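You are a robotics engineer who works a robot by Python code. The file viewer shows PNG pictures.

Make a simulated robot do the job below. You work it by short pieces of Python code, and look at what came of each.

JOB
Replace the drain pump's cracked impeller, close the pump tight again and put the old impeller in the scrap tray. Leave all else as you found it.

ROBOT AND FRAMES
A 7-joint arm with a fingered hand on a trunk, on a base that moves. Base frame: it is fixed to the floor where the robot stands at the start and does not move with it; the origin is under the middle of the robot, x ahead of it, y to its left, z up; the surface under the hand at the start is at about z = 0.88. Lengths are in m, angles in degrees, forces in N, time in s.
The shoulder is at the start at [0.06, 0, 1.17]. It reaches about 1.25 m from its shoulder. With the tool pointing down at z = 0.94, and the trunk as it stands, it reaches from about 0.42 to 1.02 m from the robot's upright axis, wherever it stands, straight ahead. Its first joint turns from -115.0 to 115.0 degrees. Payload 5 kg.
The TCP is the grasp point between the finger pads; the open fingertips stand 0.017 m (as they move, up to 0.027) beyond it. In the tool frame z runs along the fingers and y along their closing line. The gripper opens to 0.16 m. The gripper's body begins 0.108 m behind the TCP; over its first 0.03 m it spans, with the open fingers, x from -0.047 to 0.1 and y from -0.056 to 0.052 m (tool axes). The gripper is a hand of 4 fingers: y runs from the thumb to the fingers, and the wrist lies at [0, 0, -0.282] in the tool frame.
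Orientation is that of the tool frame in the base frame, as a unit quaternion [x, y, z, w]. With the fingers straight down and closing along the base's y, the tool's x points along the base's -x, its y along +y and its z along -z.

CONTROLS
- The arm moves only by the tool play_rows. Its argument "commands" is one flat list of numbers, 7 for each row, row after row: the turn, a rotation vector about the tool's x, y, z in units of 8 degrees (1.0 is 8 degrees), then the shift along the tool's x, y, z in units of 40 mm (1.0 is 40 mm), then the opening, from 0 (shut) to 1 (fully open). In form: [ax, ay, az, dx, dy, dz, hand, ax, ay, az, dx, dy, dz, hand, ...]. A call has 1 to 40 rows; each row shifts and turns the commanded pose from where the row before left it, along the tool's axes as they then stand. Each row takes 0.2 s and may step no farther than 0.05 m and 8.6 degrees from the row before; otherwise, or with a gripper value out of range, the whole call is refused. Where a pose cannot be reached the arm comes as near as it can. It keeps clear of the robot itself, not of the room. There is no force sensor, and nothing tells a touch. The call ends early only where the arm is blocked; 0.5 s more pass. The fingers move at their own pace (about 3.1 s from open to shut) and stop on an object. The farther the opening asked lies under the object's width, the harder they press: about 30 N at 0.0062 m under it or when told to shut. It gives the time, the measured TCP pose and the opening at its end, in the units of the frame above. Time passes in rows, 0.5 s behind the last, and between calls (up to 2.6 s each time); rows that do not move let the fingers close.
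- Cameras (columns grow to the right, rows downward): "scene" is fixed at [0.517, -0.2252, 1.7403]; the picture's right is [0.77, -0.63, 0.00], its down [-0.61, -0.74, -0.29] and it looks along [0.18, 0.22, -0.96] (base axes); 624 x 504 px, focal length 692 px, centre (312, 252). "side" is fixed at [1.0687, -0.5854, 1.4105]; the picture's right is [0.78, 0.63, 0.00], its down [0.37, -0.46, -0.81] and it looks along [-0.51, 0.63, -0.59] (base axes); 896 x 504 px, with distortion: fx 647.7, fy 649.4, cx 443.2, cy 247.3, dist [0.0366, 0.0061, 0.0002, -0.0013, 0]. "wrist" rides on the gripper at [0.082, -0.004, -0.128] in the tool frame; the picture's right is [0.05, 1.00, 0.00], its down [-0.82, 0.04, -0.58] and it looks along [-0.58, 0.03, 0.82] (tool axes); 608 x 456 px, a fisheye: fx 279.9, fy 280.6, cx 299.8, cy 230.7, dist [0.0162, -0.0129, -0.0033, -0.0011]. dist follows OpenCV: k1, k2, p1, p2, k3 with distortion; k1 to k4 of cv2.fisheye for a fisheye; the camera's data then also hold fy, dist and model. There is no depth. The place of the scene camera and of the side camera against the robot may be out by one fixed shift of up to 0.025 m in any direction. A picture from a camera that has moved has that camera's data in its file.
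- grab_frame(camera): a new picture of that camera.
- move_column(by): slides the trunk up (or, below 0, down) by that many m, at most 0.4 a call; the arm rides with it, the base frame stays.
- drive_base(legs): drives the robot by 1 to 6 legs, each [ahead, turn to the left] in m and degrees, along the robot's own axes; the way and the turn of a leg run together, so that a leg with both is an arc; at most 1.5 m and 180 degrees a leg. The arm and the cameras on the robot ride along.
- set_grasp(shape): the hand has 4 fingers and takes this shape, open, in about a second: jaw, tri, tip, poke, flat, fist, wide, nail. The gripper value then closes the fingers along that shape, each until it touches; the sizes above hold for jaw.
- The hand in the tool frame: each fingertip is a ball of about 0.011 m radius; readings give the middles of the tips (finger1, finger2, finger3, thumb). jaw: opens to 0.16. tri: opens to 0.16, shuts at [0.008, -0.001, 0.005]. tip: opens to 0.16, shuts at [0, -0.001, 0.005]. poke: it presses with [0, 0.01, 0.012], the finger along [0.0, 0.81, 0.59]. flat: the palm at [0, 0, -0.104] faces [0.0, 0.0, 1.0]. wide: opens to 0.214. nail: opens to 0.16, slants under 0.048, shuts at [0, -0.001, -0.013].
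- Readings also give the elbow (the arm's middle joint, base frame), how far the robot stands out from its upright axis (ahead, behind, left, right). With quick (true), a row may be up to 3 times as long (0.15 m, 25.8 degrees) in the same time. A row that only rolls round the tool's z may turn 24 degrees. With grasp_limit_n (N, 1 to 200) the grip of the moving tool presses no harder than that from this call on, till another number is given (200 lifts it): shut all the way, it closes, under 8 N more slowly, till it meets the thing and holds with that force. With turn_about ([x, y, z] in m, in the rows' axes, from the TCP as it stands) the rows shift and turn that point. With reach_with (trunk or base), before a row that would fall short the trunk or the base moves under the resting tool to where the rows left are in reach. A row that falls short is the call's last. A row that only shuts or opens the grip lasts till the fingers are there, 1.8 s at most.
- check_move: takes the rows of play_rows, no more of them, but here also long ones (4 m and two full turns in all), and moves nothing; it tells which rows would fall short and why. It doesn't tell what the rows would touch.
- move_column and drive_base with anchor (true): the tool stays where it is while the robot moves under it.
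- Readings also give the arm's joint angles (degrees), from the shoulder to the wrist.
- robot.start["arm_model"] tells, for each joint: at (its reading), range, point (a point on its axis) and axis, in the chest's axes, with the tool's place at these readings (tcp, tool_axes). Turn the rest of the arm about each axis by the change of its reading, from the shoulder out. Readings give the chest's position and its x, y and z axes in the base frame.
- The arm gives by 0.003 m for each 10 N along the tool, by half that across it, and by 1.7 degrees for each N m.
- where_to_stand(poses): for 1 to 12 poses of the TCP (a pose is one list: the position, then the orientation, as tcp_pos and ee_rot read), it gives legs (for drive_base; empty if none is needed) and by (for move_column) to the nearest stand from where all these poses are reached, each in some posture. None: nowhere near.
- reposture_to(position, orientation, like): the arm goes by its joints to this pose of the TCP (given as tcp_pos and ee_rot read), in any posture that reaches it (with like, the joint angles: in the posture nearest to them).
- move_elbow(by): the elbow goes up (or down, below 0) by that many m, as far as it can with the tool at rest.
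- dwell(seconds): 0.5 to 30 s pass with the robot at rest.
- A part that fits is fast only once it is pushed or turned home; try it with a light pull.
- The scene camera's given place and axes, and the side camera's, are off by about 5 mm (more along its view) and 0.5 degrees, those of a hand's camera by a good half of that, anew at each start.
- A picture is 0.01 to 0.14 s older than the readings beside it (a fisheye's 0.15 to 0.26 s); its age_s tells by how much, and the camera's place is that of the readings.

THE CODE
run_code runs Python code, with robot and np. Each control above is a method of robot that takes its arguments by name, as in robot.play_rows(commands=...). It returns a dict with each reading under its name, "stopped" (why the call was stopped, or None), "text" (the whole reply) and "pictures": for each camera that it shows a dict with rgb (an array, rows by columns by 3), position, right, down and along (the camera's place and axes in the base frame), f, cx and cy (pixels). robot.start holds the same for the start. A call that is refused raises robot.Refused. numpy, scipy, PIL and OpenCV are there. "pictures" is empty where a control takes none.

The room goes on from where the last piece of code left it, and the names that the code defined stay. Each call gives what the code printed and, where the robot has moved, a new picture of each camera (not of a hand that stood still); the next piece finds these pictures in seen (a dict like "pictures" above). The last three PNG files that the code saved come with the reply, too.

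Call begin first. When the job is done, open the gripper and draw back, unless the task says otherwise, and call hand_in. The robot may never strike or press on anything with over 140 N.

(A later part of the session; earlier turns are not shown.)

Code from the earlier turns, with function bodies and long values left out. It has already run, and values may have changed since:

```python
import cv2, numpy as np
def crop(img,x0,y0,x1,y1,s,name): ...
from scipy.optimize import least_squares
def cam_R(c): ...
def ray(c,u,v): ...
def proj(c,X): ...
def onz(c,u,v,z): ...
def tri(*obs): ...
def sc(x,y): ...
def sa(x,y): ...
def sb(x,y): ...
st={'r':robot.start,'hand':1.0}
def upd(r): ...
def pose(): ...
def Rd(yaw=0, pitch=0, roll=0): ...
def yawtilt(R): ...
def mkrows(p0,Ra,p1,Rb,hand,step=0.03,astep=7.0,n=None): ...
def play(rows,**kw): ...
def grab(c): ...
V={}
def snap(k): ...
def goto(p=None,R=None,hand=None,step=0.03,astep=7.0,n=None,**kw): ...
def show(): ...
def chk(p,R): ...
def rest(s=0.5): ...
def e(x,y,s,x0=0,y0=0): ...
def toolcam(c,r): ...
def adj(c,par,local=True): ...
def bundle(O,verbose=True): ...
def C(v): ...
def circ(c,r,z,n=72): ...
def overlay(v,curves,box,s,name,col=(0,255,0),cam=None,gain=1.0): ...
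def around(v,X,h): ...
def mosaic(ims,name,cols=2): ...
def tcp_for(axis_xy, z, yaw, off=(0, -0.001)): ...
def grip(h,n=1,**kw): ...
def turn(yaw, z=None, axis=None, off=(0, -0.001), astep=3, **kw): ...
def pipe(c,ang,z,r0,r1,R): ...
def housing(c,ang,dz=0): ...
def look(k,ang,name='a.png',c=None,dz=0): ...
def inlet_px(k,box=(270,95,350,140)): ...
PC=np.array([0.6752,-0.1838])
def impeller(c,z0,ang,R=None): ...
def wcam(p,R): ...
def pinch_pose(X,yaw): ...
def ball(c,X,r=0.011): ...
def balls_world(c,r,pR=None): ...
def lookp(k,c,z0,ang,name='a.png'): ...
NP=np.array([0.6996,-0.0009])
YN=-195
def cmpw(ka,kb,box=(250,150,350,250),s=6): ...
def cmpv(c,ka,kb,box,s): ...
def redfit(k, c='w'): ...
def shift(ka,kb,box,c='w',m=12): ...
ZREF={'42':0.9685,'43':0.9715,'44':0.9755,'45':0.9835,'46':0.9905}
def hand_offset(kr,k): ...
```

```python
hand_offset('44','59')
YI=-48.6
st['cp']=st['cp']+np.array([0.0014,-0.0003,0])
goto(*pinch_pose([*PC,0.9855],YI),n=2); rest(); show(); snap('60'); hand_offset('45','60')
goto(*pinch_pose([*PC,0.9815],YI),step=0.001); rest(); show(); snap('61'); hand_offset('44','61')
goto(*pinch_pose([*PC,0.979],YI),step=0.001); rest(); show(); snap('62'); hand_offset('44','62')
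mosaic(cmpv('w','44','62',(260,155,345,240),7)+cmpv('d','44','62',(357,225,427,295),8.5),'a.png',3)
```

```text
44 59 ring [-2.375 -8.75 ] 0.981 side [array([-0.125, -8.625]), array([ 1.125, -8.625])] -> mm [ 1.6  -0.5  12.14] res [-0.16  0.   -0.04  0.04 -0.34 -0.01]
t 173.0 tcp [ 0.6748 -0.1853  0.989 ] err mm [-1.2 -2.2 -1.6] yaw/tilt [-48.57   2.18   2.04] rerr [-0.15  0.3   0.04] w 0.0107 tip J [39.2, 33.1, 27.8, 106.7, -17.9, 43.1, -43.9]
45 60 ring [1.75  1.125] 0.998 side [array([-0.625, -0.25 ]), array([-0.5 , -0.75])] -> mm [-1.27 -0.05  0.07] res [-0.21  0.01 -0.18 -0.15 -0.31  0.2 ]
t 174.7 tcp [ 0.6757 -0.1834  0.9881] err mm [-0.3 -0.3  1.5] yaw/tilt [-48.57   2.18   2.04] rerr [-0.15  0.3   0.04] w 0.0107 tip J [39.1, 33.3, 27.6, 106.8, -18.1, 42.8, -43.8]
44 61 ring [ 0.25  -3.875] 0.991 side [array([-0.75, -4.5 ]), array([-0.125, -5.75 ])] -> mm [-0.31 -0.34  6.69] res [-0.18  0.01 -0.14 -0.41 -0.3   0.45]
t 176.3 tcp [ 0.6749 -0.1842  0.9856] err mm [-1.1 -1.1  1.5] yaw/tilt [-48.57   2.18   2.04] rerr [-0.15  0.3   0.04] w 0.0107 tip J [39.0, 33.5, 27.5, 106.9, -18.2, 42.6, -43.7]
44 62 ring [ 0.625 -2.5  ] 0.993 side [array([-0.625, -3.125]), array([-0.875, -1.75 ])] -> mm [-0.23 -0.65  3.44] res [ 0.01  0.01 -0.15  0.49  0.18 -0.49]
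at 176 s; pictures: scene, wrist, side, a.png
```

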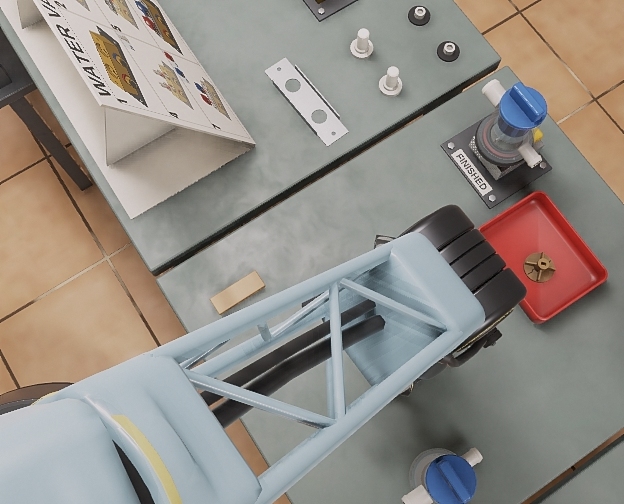

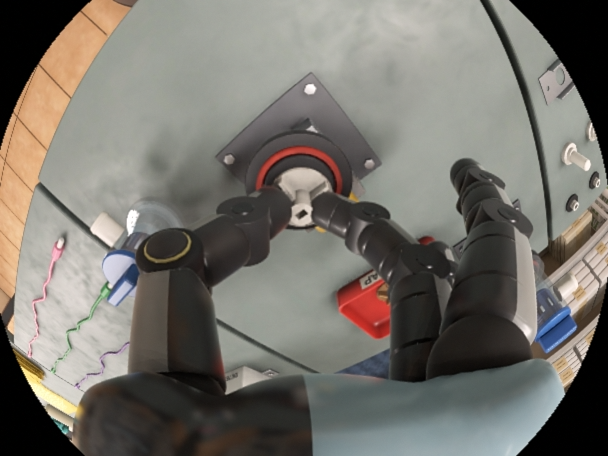

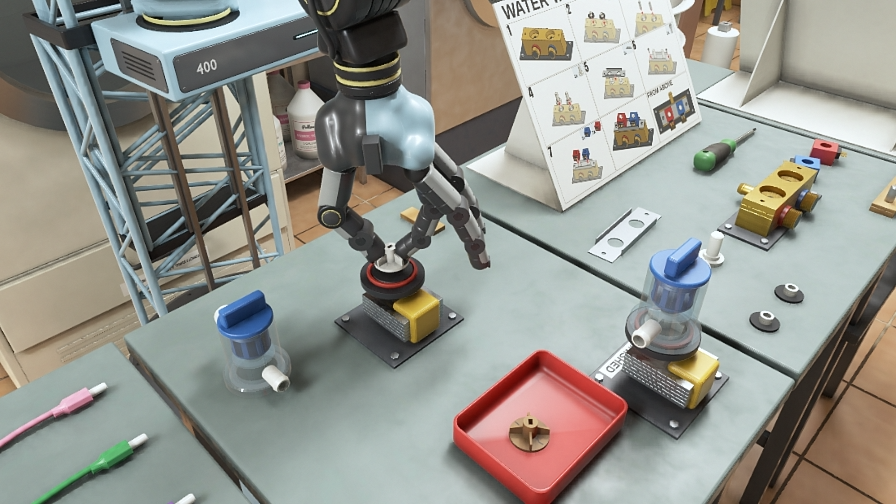

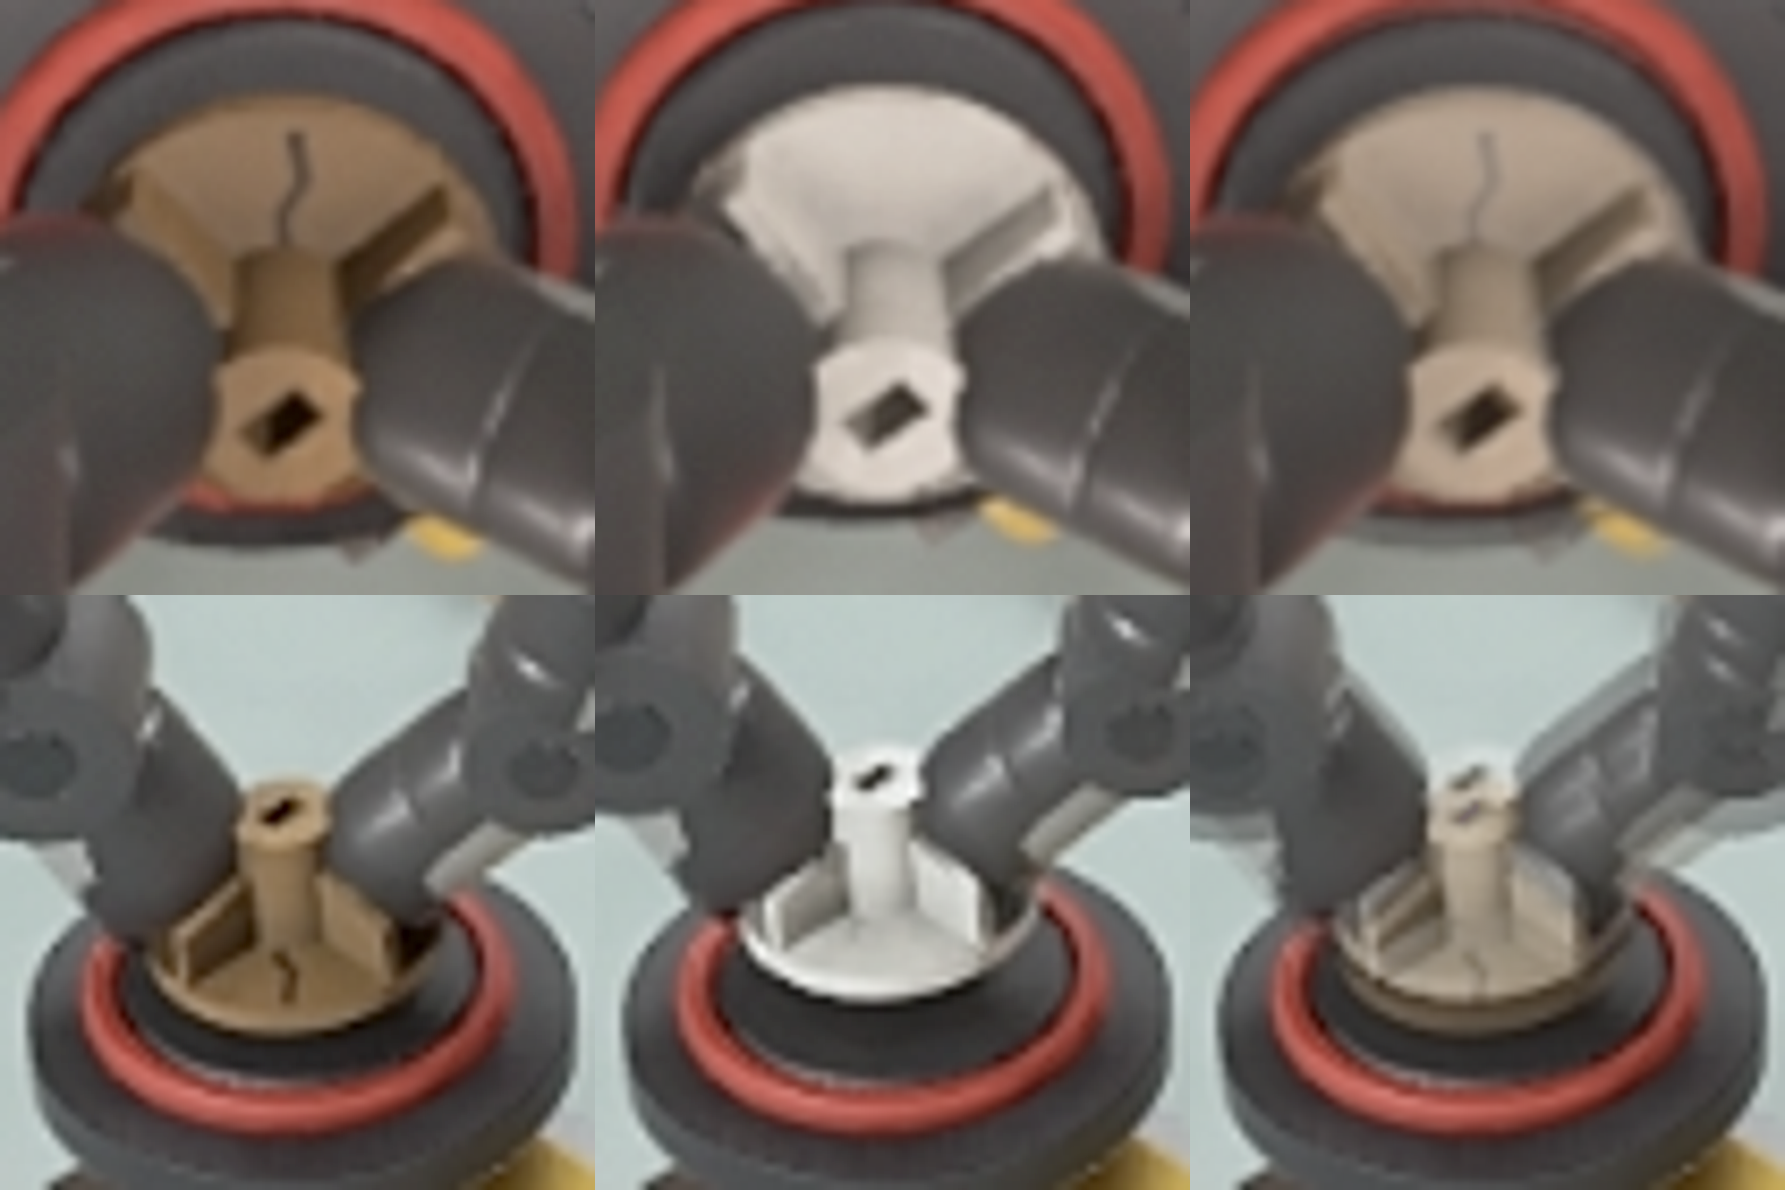

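```python
goto(*pinch_pose([*PC,0.975],YI),step=0.001); rest(); show(); snap('63'); hand_offset('44','63')
goto(*pinch_pose([*PC,0.971],YI),step=0.001); rest(); show(); snap('64'); d=hand_offset('43','64')
if d[2]<0.002:
    goto(*pinch_pose([*PC,0.9675],YI),step=0.001); rest(); show(); snap('65'); hand_offset('42','65')
    goto(*pinch_pose([*PC,0.965],YI),step=0.001); rest(); show(); snap('66'); hand_offset('42','66'); k='66'
else: k='64'
print(st['r']['fingertips'])
mosaic(cmpv('w','42',k,(260,155,345,240),7)+cmpv('d','37',k,(357,230,427,300),8.5),'a.png',3)
```

```text
t 178.0 tcp [ 0.6762 -0.185   0.9807] err mm [ 0.2 -1.9  0.6] yaw/tilt [-48.57   2.18   2.04] rerr [-0.15  0.3   0.04] w 0.0102 tip J [38.9, 33.8, 27.4, 106.9, -18.4, 42.2, -43.6]
44 63 ring [ 1.    -0.875] 0.997 side [array([-0.125,  0.125]), array([ 0.125, -1.   ])] -> mm [-0.18 -0.53  0.72] res [-0.27  0.02 -0.28 -0.36 -0.41  0.43]
t 179.7 tcp [ 0.675  -0.183   0.9765] err mm [-1.   0.1  0.4] yaw/tilt [-48.56   2.28   1.99] rerr [-0.19  0.19  0.03] w 0.0101 tip J [39.5, 34.4, 28.2, 107.1, -19.6, 41.8, -42.6]
43 64 ring [1.625 0.25 ] 0.997 side [array([-0.125,  2.125]), array([0. , 0.5])] -> mm [-0.25 -0.76 -1.49] res [-0.28  0.02 -0.3  -0.53 -0.43  0.61]
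t 181.0 tcp [ 0.6745 -0.1834  0.9734] err mm [-1.5 -0.3  0.8] yaw/tilt [-48.57   2.08   1.83] rerr [-0.36  0.39  0.03] w 0.0101 tip J [39.2, 34.5, 28.0, 107.0, -19.8, 41.9, -42.4]
42 65 ring [ 1.25  -0.875] 0.994 side [array([0.125, 0.75 ]), array([ 0.125, -0.625])] -> mm [-0.1  -0.69  0.17] res [-0.34  0.03 -0.46 -0.43 -0.43  0.53]
t 182.3 tcp [ 0.6757 -0.1838  0.9736] err mm [-0.3 -0.7  3.5] yaw/tilt [-48.57   2.13   1.93] rerr [-0.25  0.34  0.04] w 0.0102 tip J [39.2, 34.6, 28.0, 107.0, -19.7, 41.8, -42.5]
42 66 ring [ 1.   -0.75] 0.994 side [array([0.125, 1.25 ]), array([ 0.375, -0.25 ])] -> mm [ 0.1  -0.68 -0.31] res [-0.31  0.02 -0.34 -0.48 -0.49  0.57]
[[0.0301, 0.0944, 0.0048], [0.0001, 0.014, 0.0057], [-0.0297, 0.094, 0.0039], [-0.0003, -0.0173, 0.0042]]
at 182 s; pictures: scene, wrist, side, a.png
```

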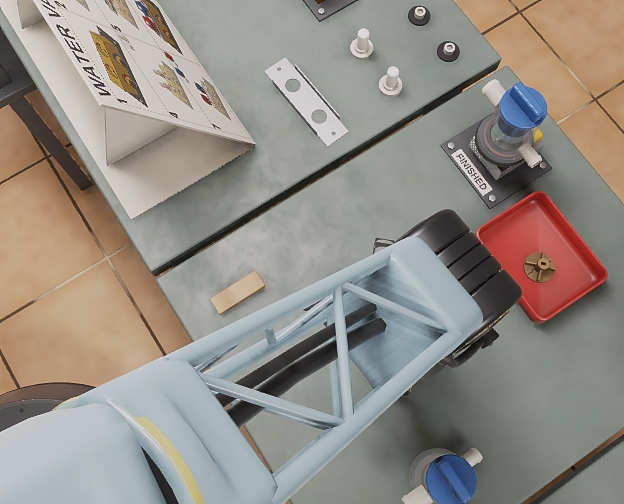

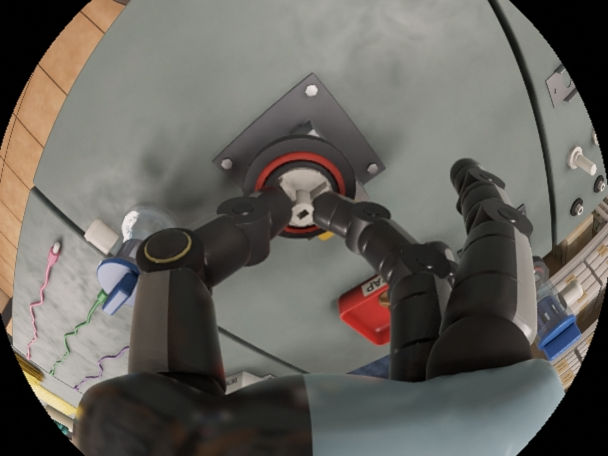

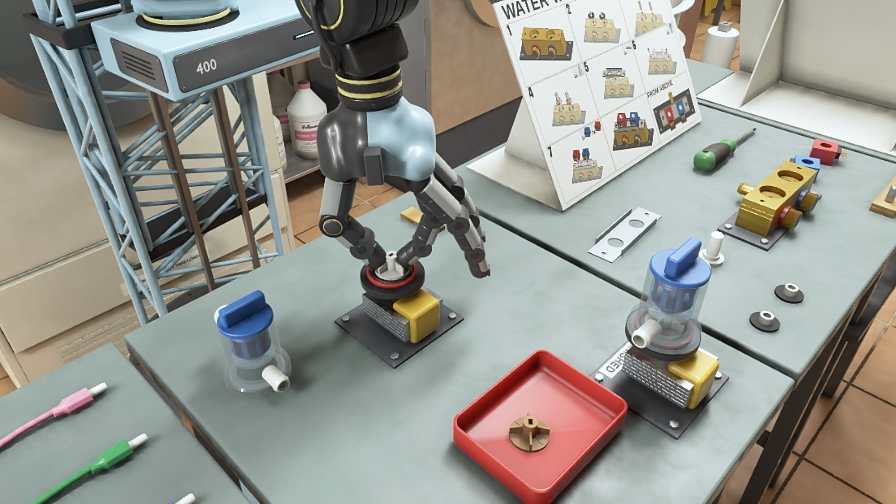

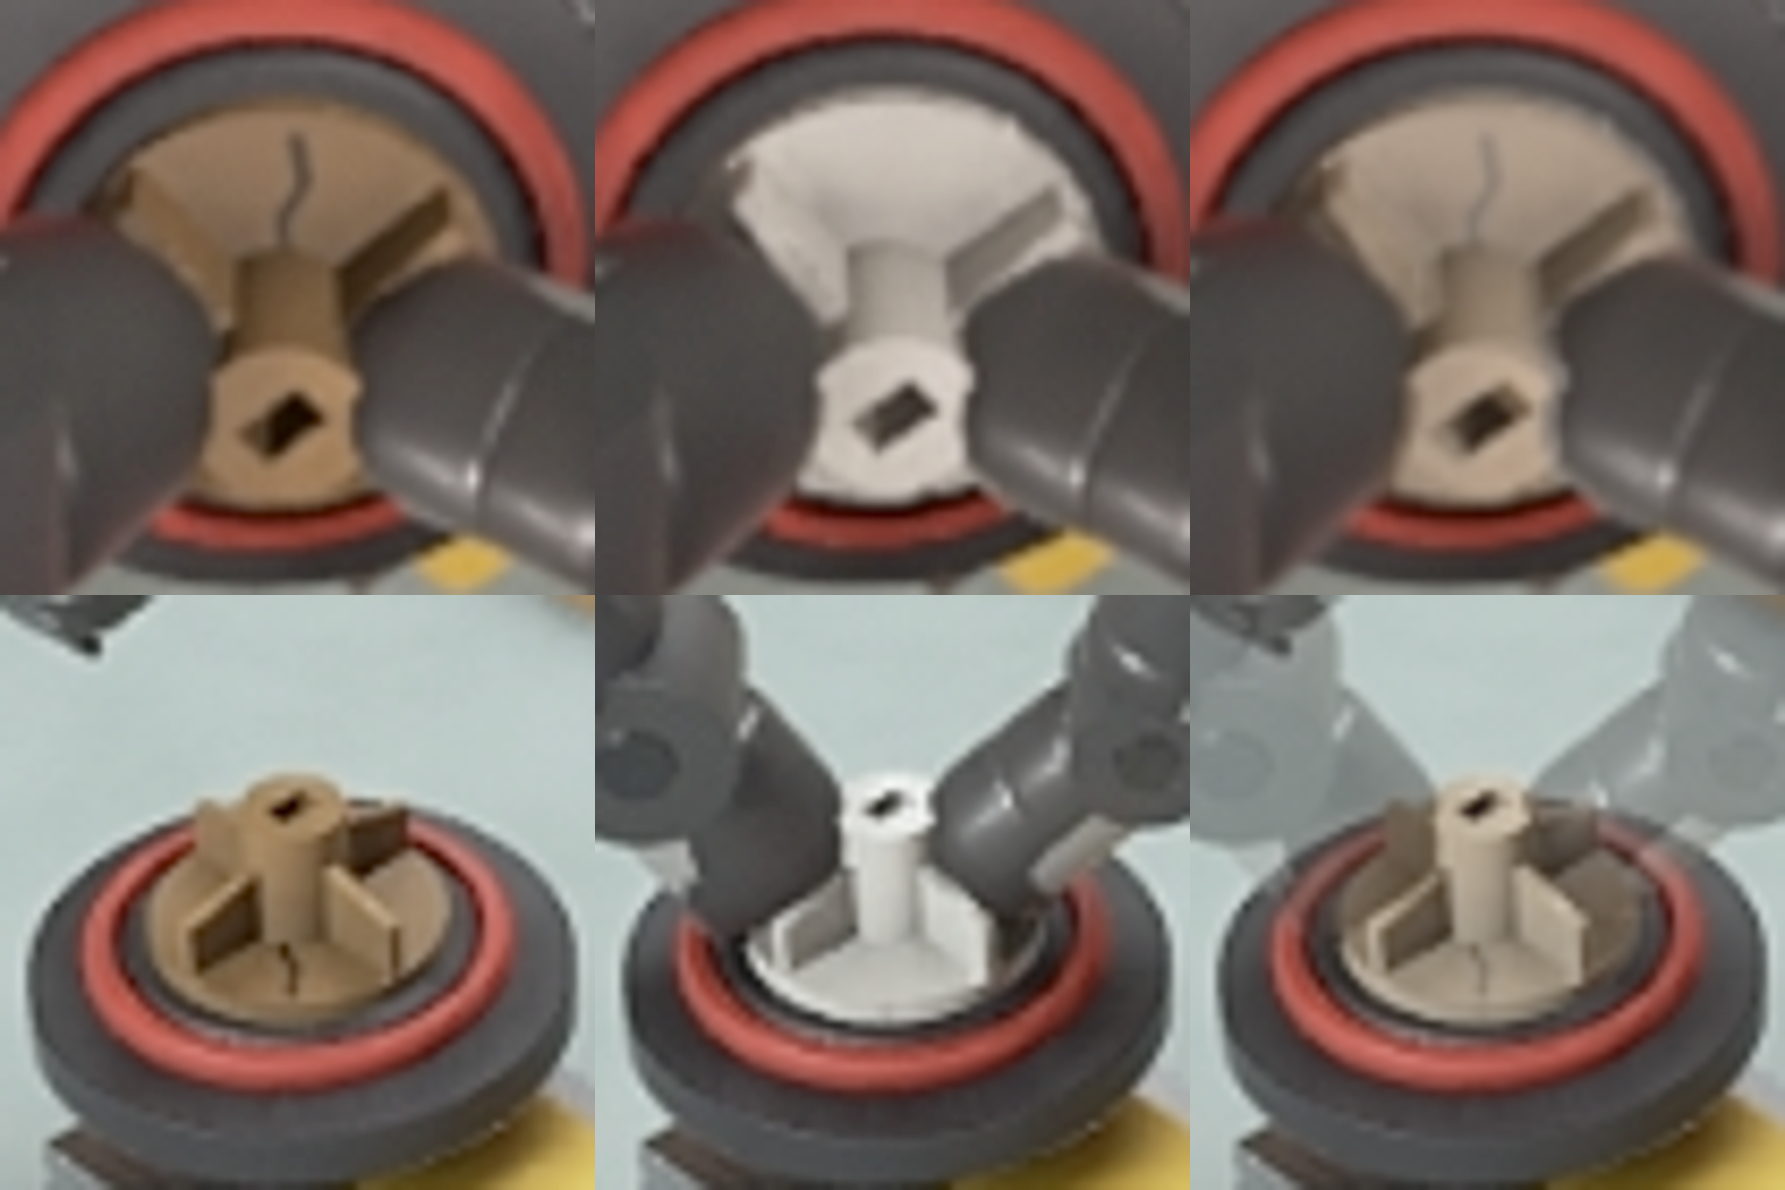

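```python
goto(*pinch_pose([*PC,0.9685],YI),n=2); show()
grip(0.2,1); rest(); snap('67')
goto(*pinch_pose([*PC,1.0],YI),step=0.008); rest(); show(); snap('68')
goto([0.6753,-0.1836,1.04],Rd(0)); rest(); show(); snap('69')
mosaic(cmpv('w','37','69',(258,118,343,203),7)+cmpv('d','37','69',(357,230,427,300),8.5),'a.png',3)
```

```text
t 182.8 tcp [ 0.6757 -0.1838  0.9737] err mm [-0.3 -0.7  0.1] yaw/tilt [-48.67   2.22   2.14] rerr [-0.04  0.25 -0.07] w 0.0101 tip J [39.3, 34.6, 28.1, 107.0, -19.7, 41.8, -42.5]
t 184.5 tcp [ 0.677  -0.1827  0.9728] err mm [ 1.   0.4 -0.8] yaw/tilt [-48.67   2.37   2.19] rerr [ 0.02  0.1  -0.07] w 0.0329 tip J [39.5, 34.7, 28.2, 107.1, -19.5, 41.5, -42.6]
[[0.0298, 0.1207, -0.0099], [0.0003, 0.0274, 0.006], [-0.0297, 0.1238, -0.0135], [-0.0005, -0.0293, 0.0038]]
t 186.7 tcp [ 0.6753 -0.1835  1.0052] err mm [-0.7 -0.4  0.1] yaw/tilt [-48.67   2.37   2.19] rerr [ 0.02  0.1  -0.07] w 0.0323 tip J [40.4, 32.2, 29.4, 106.4, -17.8, 44.4, -43.9]
t 189.1 tcp [ 0.6746 -0.1828  1.0391] err mm [-0.7  0.8 -0.9] yaw/tilt [ 0.11 -0.11 -0.11] rerr [-0.11  0.11  0.11] w 0.0323 tip J [46.7, 33.1, 40.3, 104.0, -26.5, 52.8, -84.7]
at 189 s; pictures: scene, wrist, side, a.png
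```

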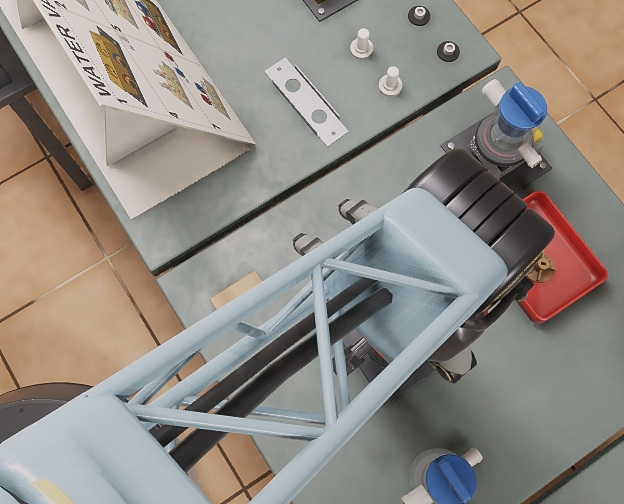

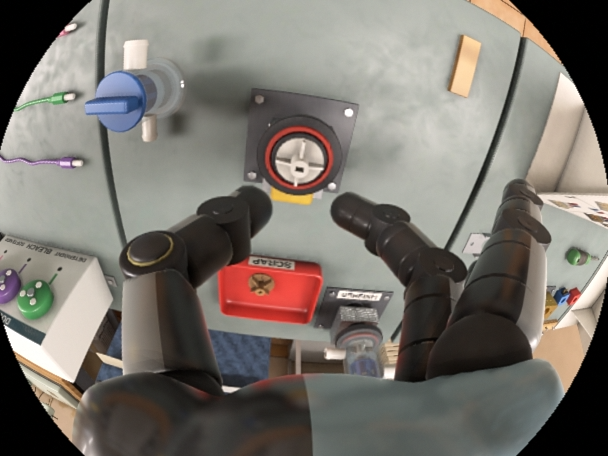

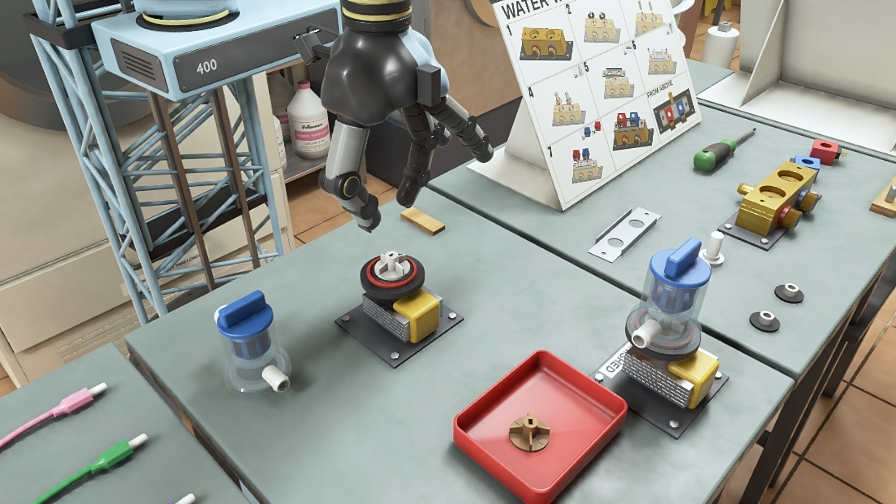

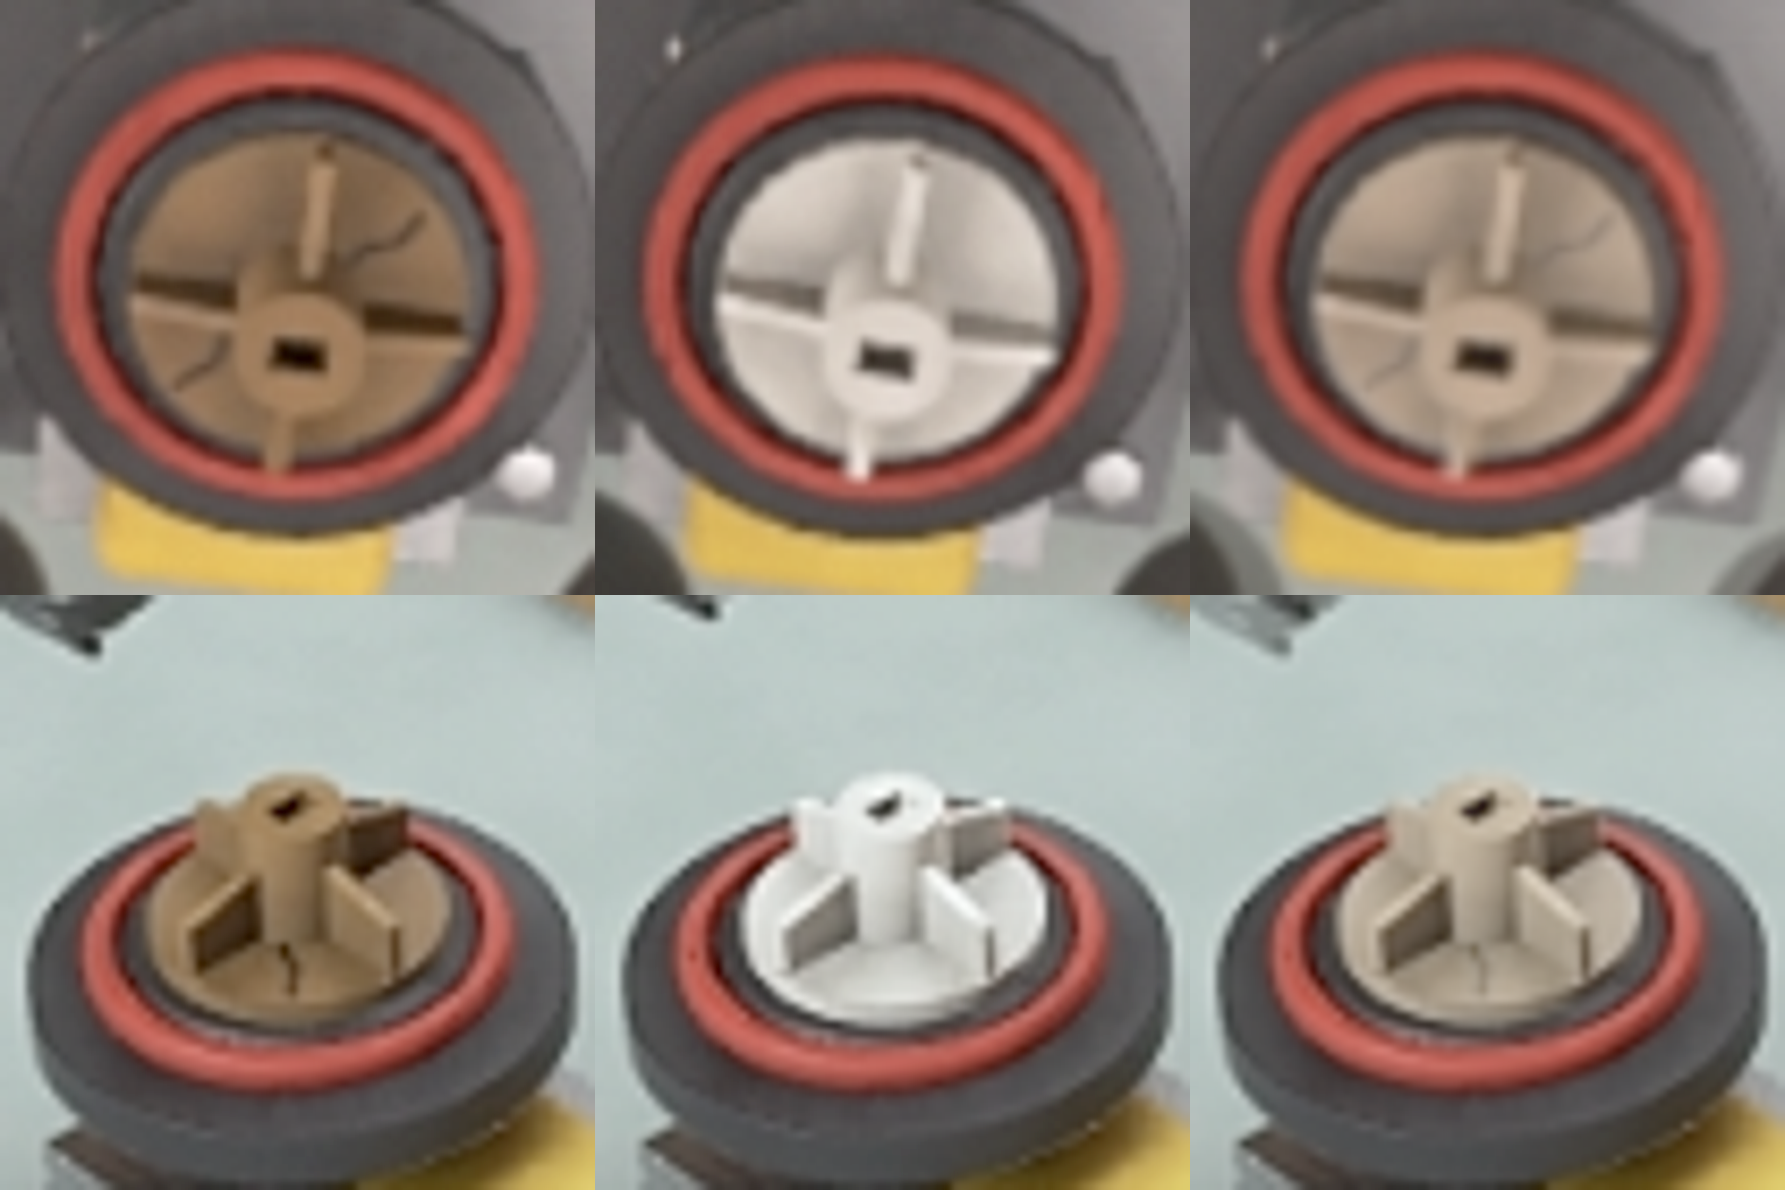

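```python
upd(robot.set_grasp(shape='jaw')); st['hand']=1.0
HP=np.array([0.6185,-0.3375])
goto([0.6185,-0.3365,1.04],Rd(-26),hand=0.55); 
goto([0.6185,-0.3365,1.0],Rd(-26),step=0.015); rest(); show(); snap('70')
def housing(c,ang,dz=0,R=None):
    cu=pipe((0,0),ang,0.9985,0.0265,0.0525,0.0105)+pipe((0,0),ang+180,0.9714,0.0265,0.0525,0.0075)+[circ((0,0),0.0268,1.0262),circ((0,0),0.035,0.949)]
    a=np.radians(ang); u=np.array([np.cos(a),np.sin(a),0]); v=np.array([-np.sin(a),np.cos(a),0])
    cu.append(np.array([i*0.004*u+j*0.0225*v+[0,0,1.047] for i,j in[(1,1),(1,-1),(-1,-1),(-1,1),(1,1)]]))
    o=np.array([0,0,1.008])
    if R is not None: cu=[R.apply(x-o)+o for x in cu]
    return [x+[c[0],c[1],dz] for x in cu]
cur=housing(HP,174,0.879-0.949); X=[*HP,0.93]
cur0=housing(PC,-5.8,0)
mosaic([overlay('w70',cur,around('w70',X,85),3.5,None,gain=1.3),overlay('d70',cur,around('d70',X,75),4,None),overlay('s69',cur,around('s69',X,50),6,None),
 overlay('w8',cur0,around('w8',[*PC,1.0],85),3.5,None,gain=1.3),overlay('d0',cur0,around('d0',[*PC,1.0],75),4,None),overlay('s0',cur0,around('s0',[*PC,1.0],50),6,None)],'a.png',3)
```

```text
t 193.5 tcp [ 0.6179 -0.3381  1.0016] err mm [-0.6 -1.6  1.6] yaw/tilt [-25.77  -0.11   0.03] rerr [0.03 0.11 0.23] w 0.0882 jaw J [55.0, 34.8, 31.9, 103.6, -23.9, 48.7, -75.8]
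at 193 s; pictures: scene, wrist, side, a.png
```

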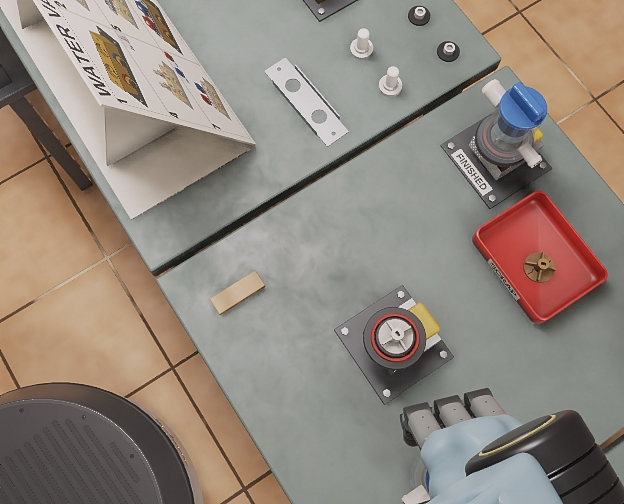

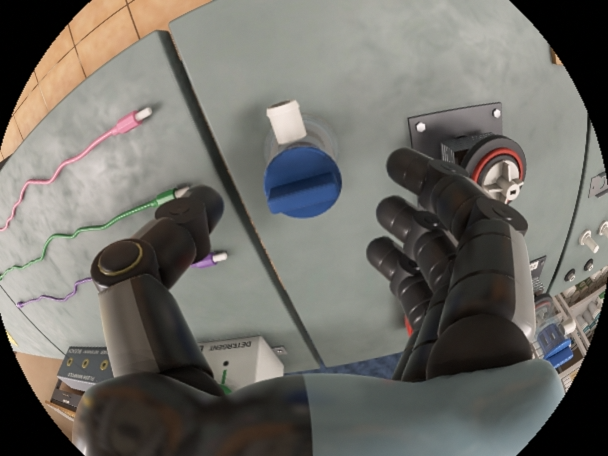

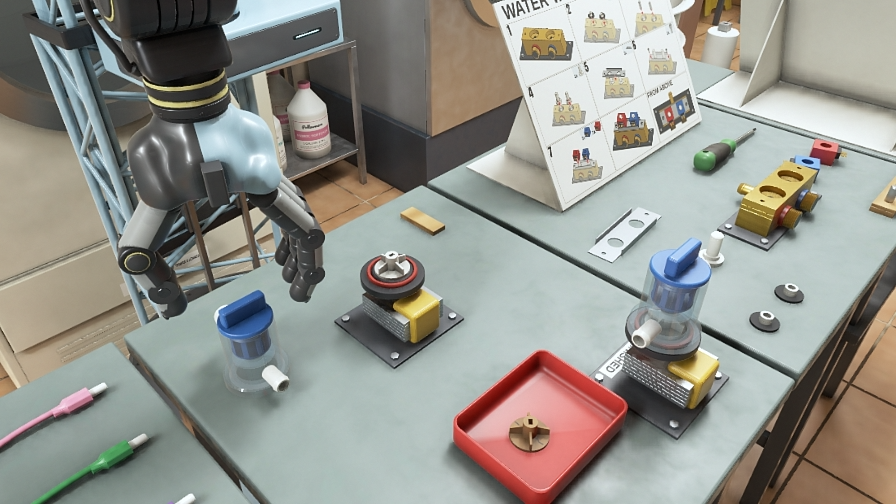

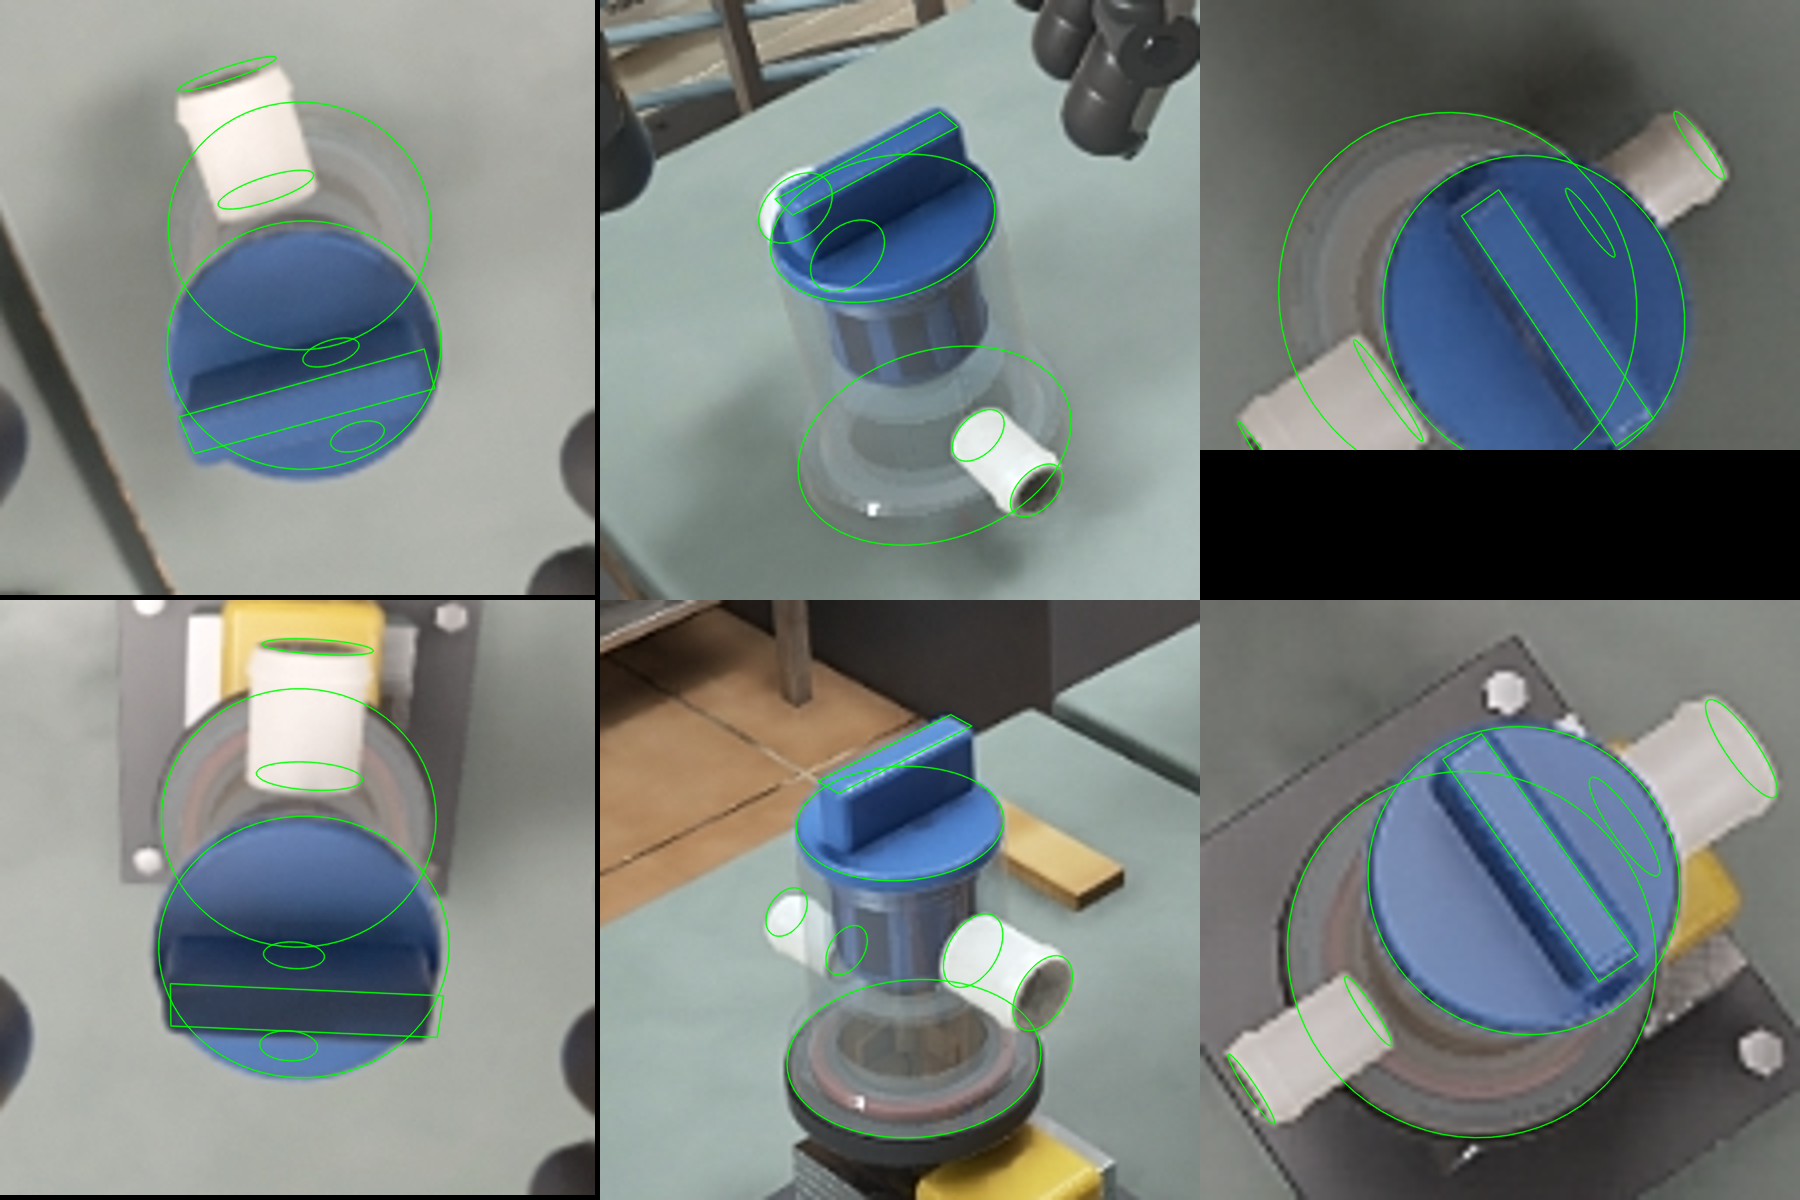

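```python
HP=np.array([0.6187,-0.3375]); G=np.array([0,-0.0012,0.005])
def gpose(X,yaw,roll=-1.8,g=None):
    R=Rd(yaw,0,roll); return np.array(X)-R.apply(G if g is None else g),R
goto(*gpose([*HP,0.98],-26),step=0.012)
goto(*gpose([*HP,0.938],-26),step=0.01); grip(0.42,1); rest(); show(); snap('71')
cur=housing(HP,174,0.879-0.948); X=[*HP,0.93]
cw=wcam(st['cp'],st['cR'])
mosaic([overlay('w71',cur,(200,85,400,285),4.5,None,cam=cw,gain=1.3),overlay('d71',cur+balls_world(C('d71'),V['r71'],(st['cp'],st['cR'])),around('d71',X,90),5,None)],'a.png')
```

```text
t 197.2 tcp [ 0.62   -0.3375  0.9417] err mm [ 0.8 -0.9 -1.3] yaw/tilt [-25.77   0.25   1.59] rerr [-0.03  0.54  0.24] w 0.0645 jaw J [54.4, 39.5, 30.1, 104.3, -25.1, 43.6, -75.5]
[[0.0301, 0.0427, 0.0065], [0.0002, 0.0431, 0.0057], [-0.0295, 0.0433, 0.0063], [-0.0002, -0.0441, 0.0042]]
t 197.7 tcp [ 0.62   -0.3374  0.9417] err mm [ 0.8 -0.8 -1.3] yaw/tilt [-25.77   0.25   1.59] rerr [-0.03  0.54  0.24] w 0.0661 jaw J [54.4, 39.5, 30.1, 104.3, -25.1, 43.6, -75.5]
at 198 s; pictures: scene, wrist, side, a.png
```

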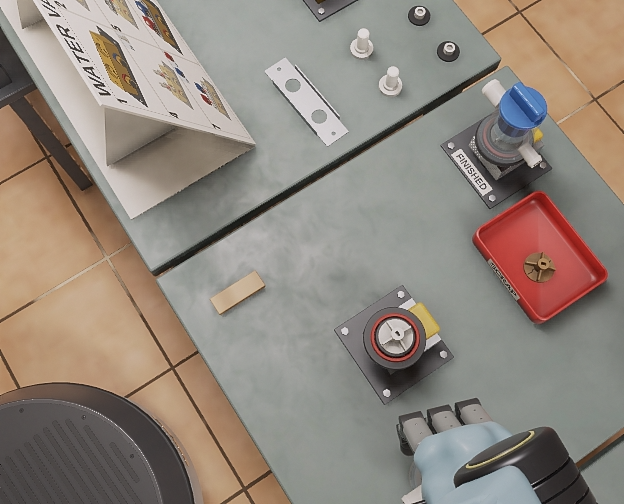

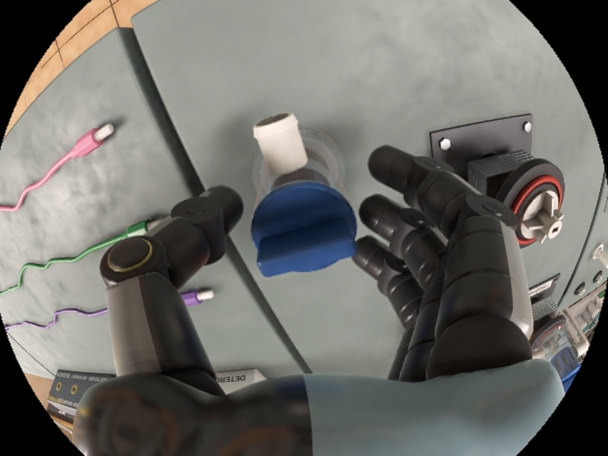

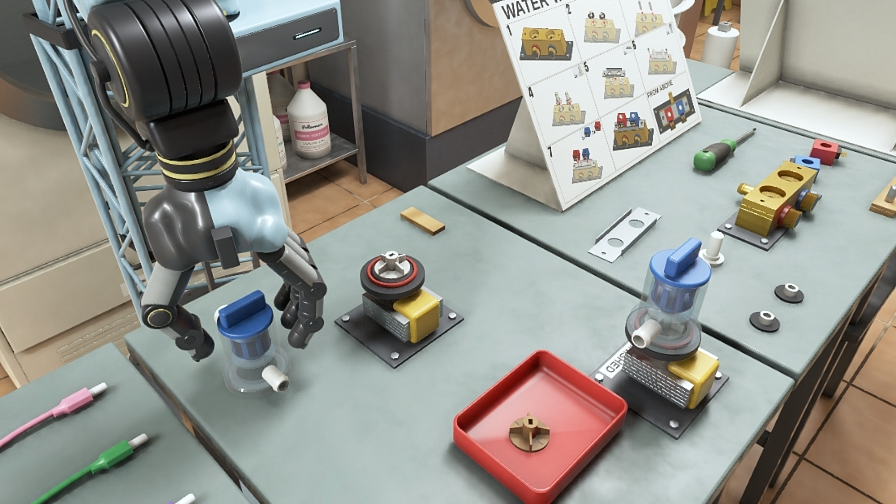

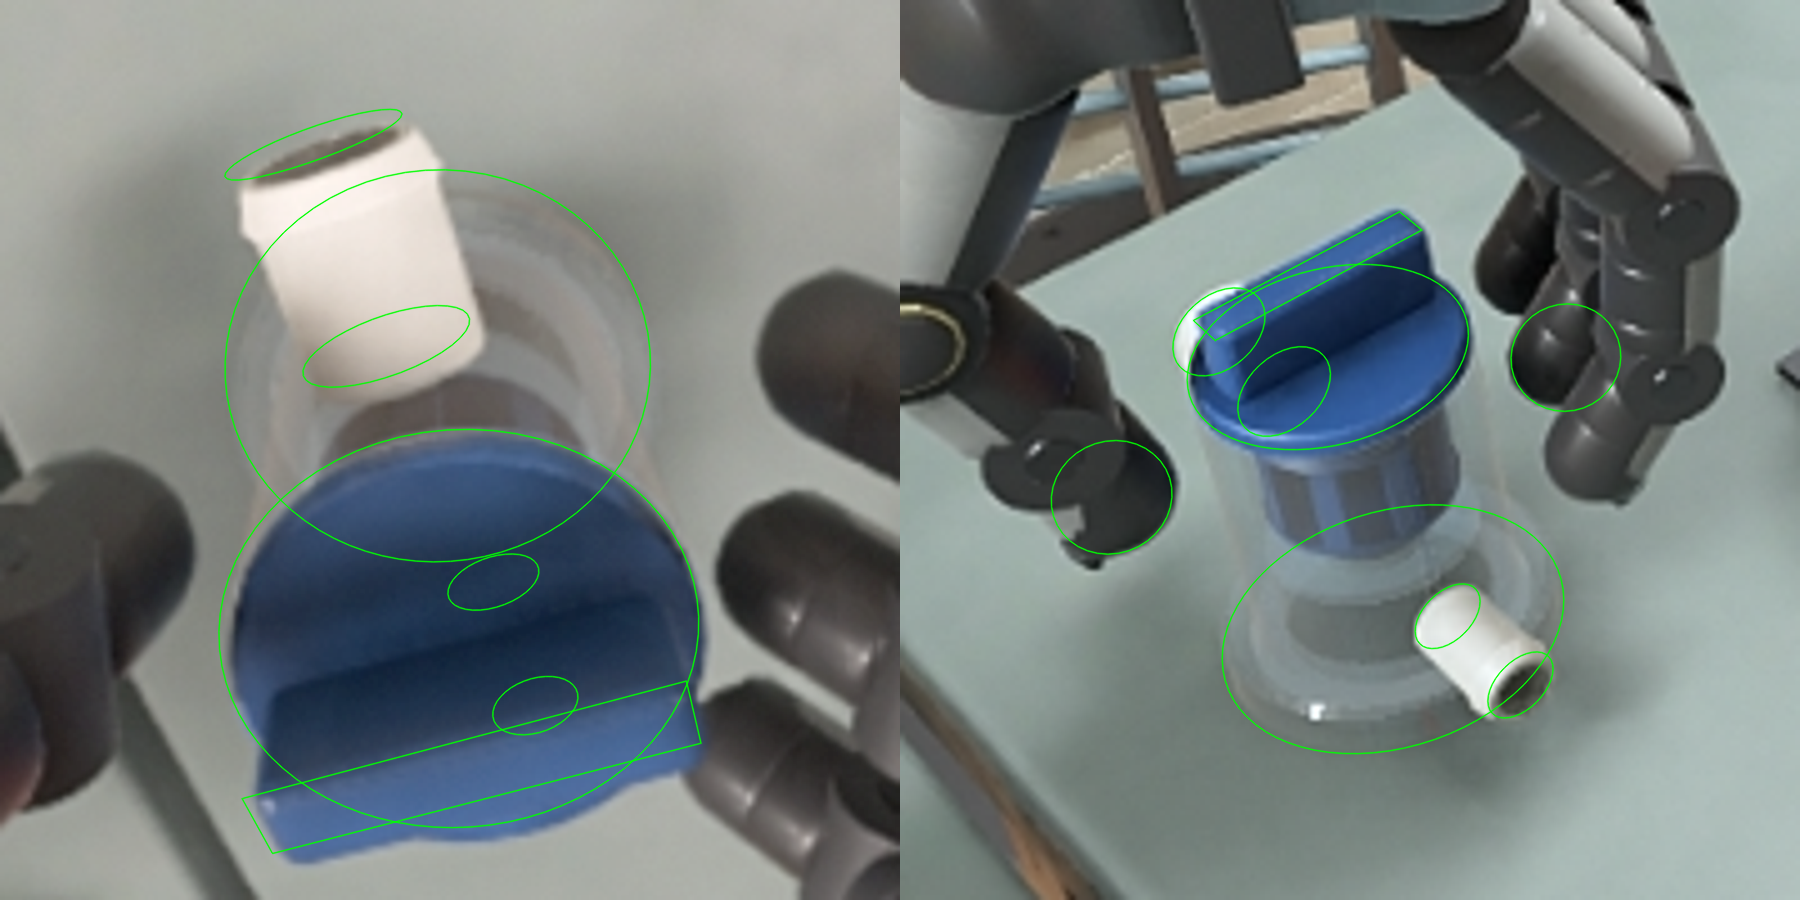

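```python
d=st['cR'].apply([-0.001,0.001,0]); st['cp']=st['cp']-d+np.array([0,0,-0.001])
goto(*gpose([*HP,0.938],-26),n=1)
grip(0.0,2,grasp_limit_n=7); grip(0.0,3); grip(0.0,4,grasp_limit_n=25); rest(1.0); show(); print(st['r']['fingertips']); snap('72')
goto(*gpose([*HP,0.96],-26),step=0.005); rest(); show(); print(st['r']['fingertips']); snap('73')
ims=[]
for k,dz in [('72',0),('73',0.022)]:
    cur=housing(HP,174,0.879-0.948+dz); X=[*HP,0.93+dz]
    cw=wcam(*gpose([*HP,0.938+dz],-26))
    ims+=[overlay('w'+k,cur,(200,85,400,285),4.5,None,cam=cw,gain=1.3),overlay('d'+k,cur,around('d'+k,X,90),5,None)]
mosaic(ims,'a.png')
```

```text
t 199.5 tcp [ 0.6189 -0.3375  0.944 ] err mm [-0.3 -0.9  1. ] yaw/tilt [-25.77   0.25   1.59] rerr [-0.03  0.54  0.24] w 0.0448 jaw J [54.3, 39.4, 30.1, 104.3, -25.0, 43.7, -75.5]
[[0.0298, 0.0264, 0.0059], [-0.0002, 0.0366, 0.0076], [-0.03, 0.026, 0.0065], [0.0003, -0.0384, 0.0039]]
t 200.6 tcp [ 0.6189 -0.3373  0.9443] err mm [-0.3 -0.7  1.3] yaw/tilt [-25.77   0.27   1.7 ] rerr [0.08 0.51 0.24] w 0.038 jaw J [54.3, 39.4, 30.2, 104.3, -25.0, 43.7, -75.5]
[[0.0302, 0.0138, 0.0081], [-0.0002, 0.035, 0.0056], [-0.0297, 0.0213, 0.0064], [0.0006, -0.0394, 0.0046]]
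t 201.6 tcp [ 0.62   -0.3385  0.9442] err mm [ 0.8 -1.9  1.2] yaw/tilt [-25.77   0.27   1.7 ] rerr [0.08 0.51 0.24] w 0.0371 jaw J [54.3, 39.5, 30.1, 104.1, -25.0, 43.7, -75.5]
[[0.0299, 0.0128, 0.0072], [0.0002, 0.0336, 0.0058], [-0.03, 0.0178, 0.0061], [0.0004, -0.0383, 0.0047]]
t 202.6 tcp [ 0.62   -0.3385  0.9443] err mm [ 0.8 -1.9  1.3] yaw/tilt [-25.77   0.27   1.7 ] rerr [0.08 0.51 0.24] w 0.0371 jaw J [54.3, 39.5, 30.1, 104.1, -25.0, 43.7, -75.5]
[[0.0299, 0.0128, 0.0072], [0.0002, 0.0336, 0.0058], [-0.03, 0.0178, 0.0061], [0.0004, -0.0383, 0.0047]]
t 204.7 tcp [ 0.6208 -0.3368  0.9674] err mm [ 1.6 -0.2  2.4] yaw/tilt [-25.77   0.25   1.59] rerr [-0.03  0.54  0.24] w 0.0367 jaw J [55.6, 38.0, 32.1, 103.8, -24.7, 45.9, -75.6]
[[0.0295, 0.0117, 0.0072], [0.0002, 0.0336, 0.0058], [-0.03, 0.0178, 0.0061], [0.0004, -0.0383, 0.0047]]
at 205 s; pictures: scene, wrist, side, a.png
```

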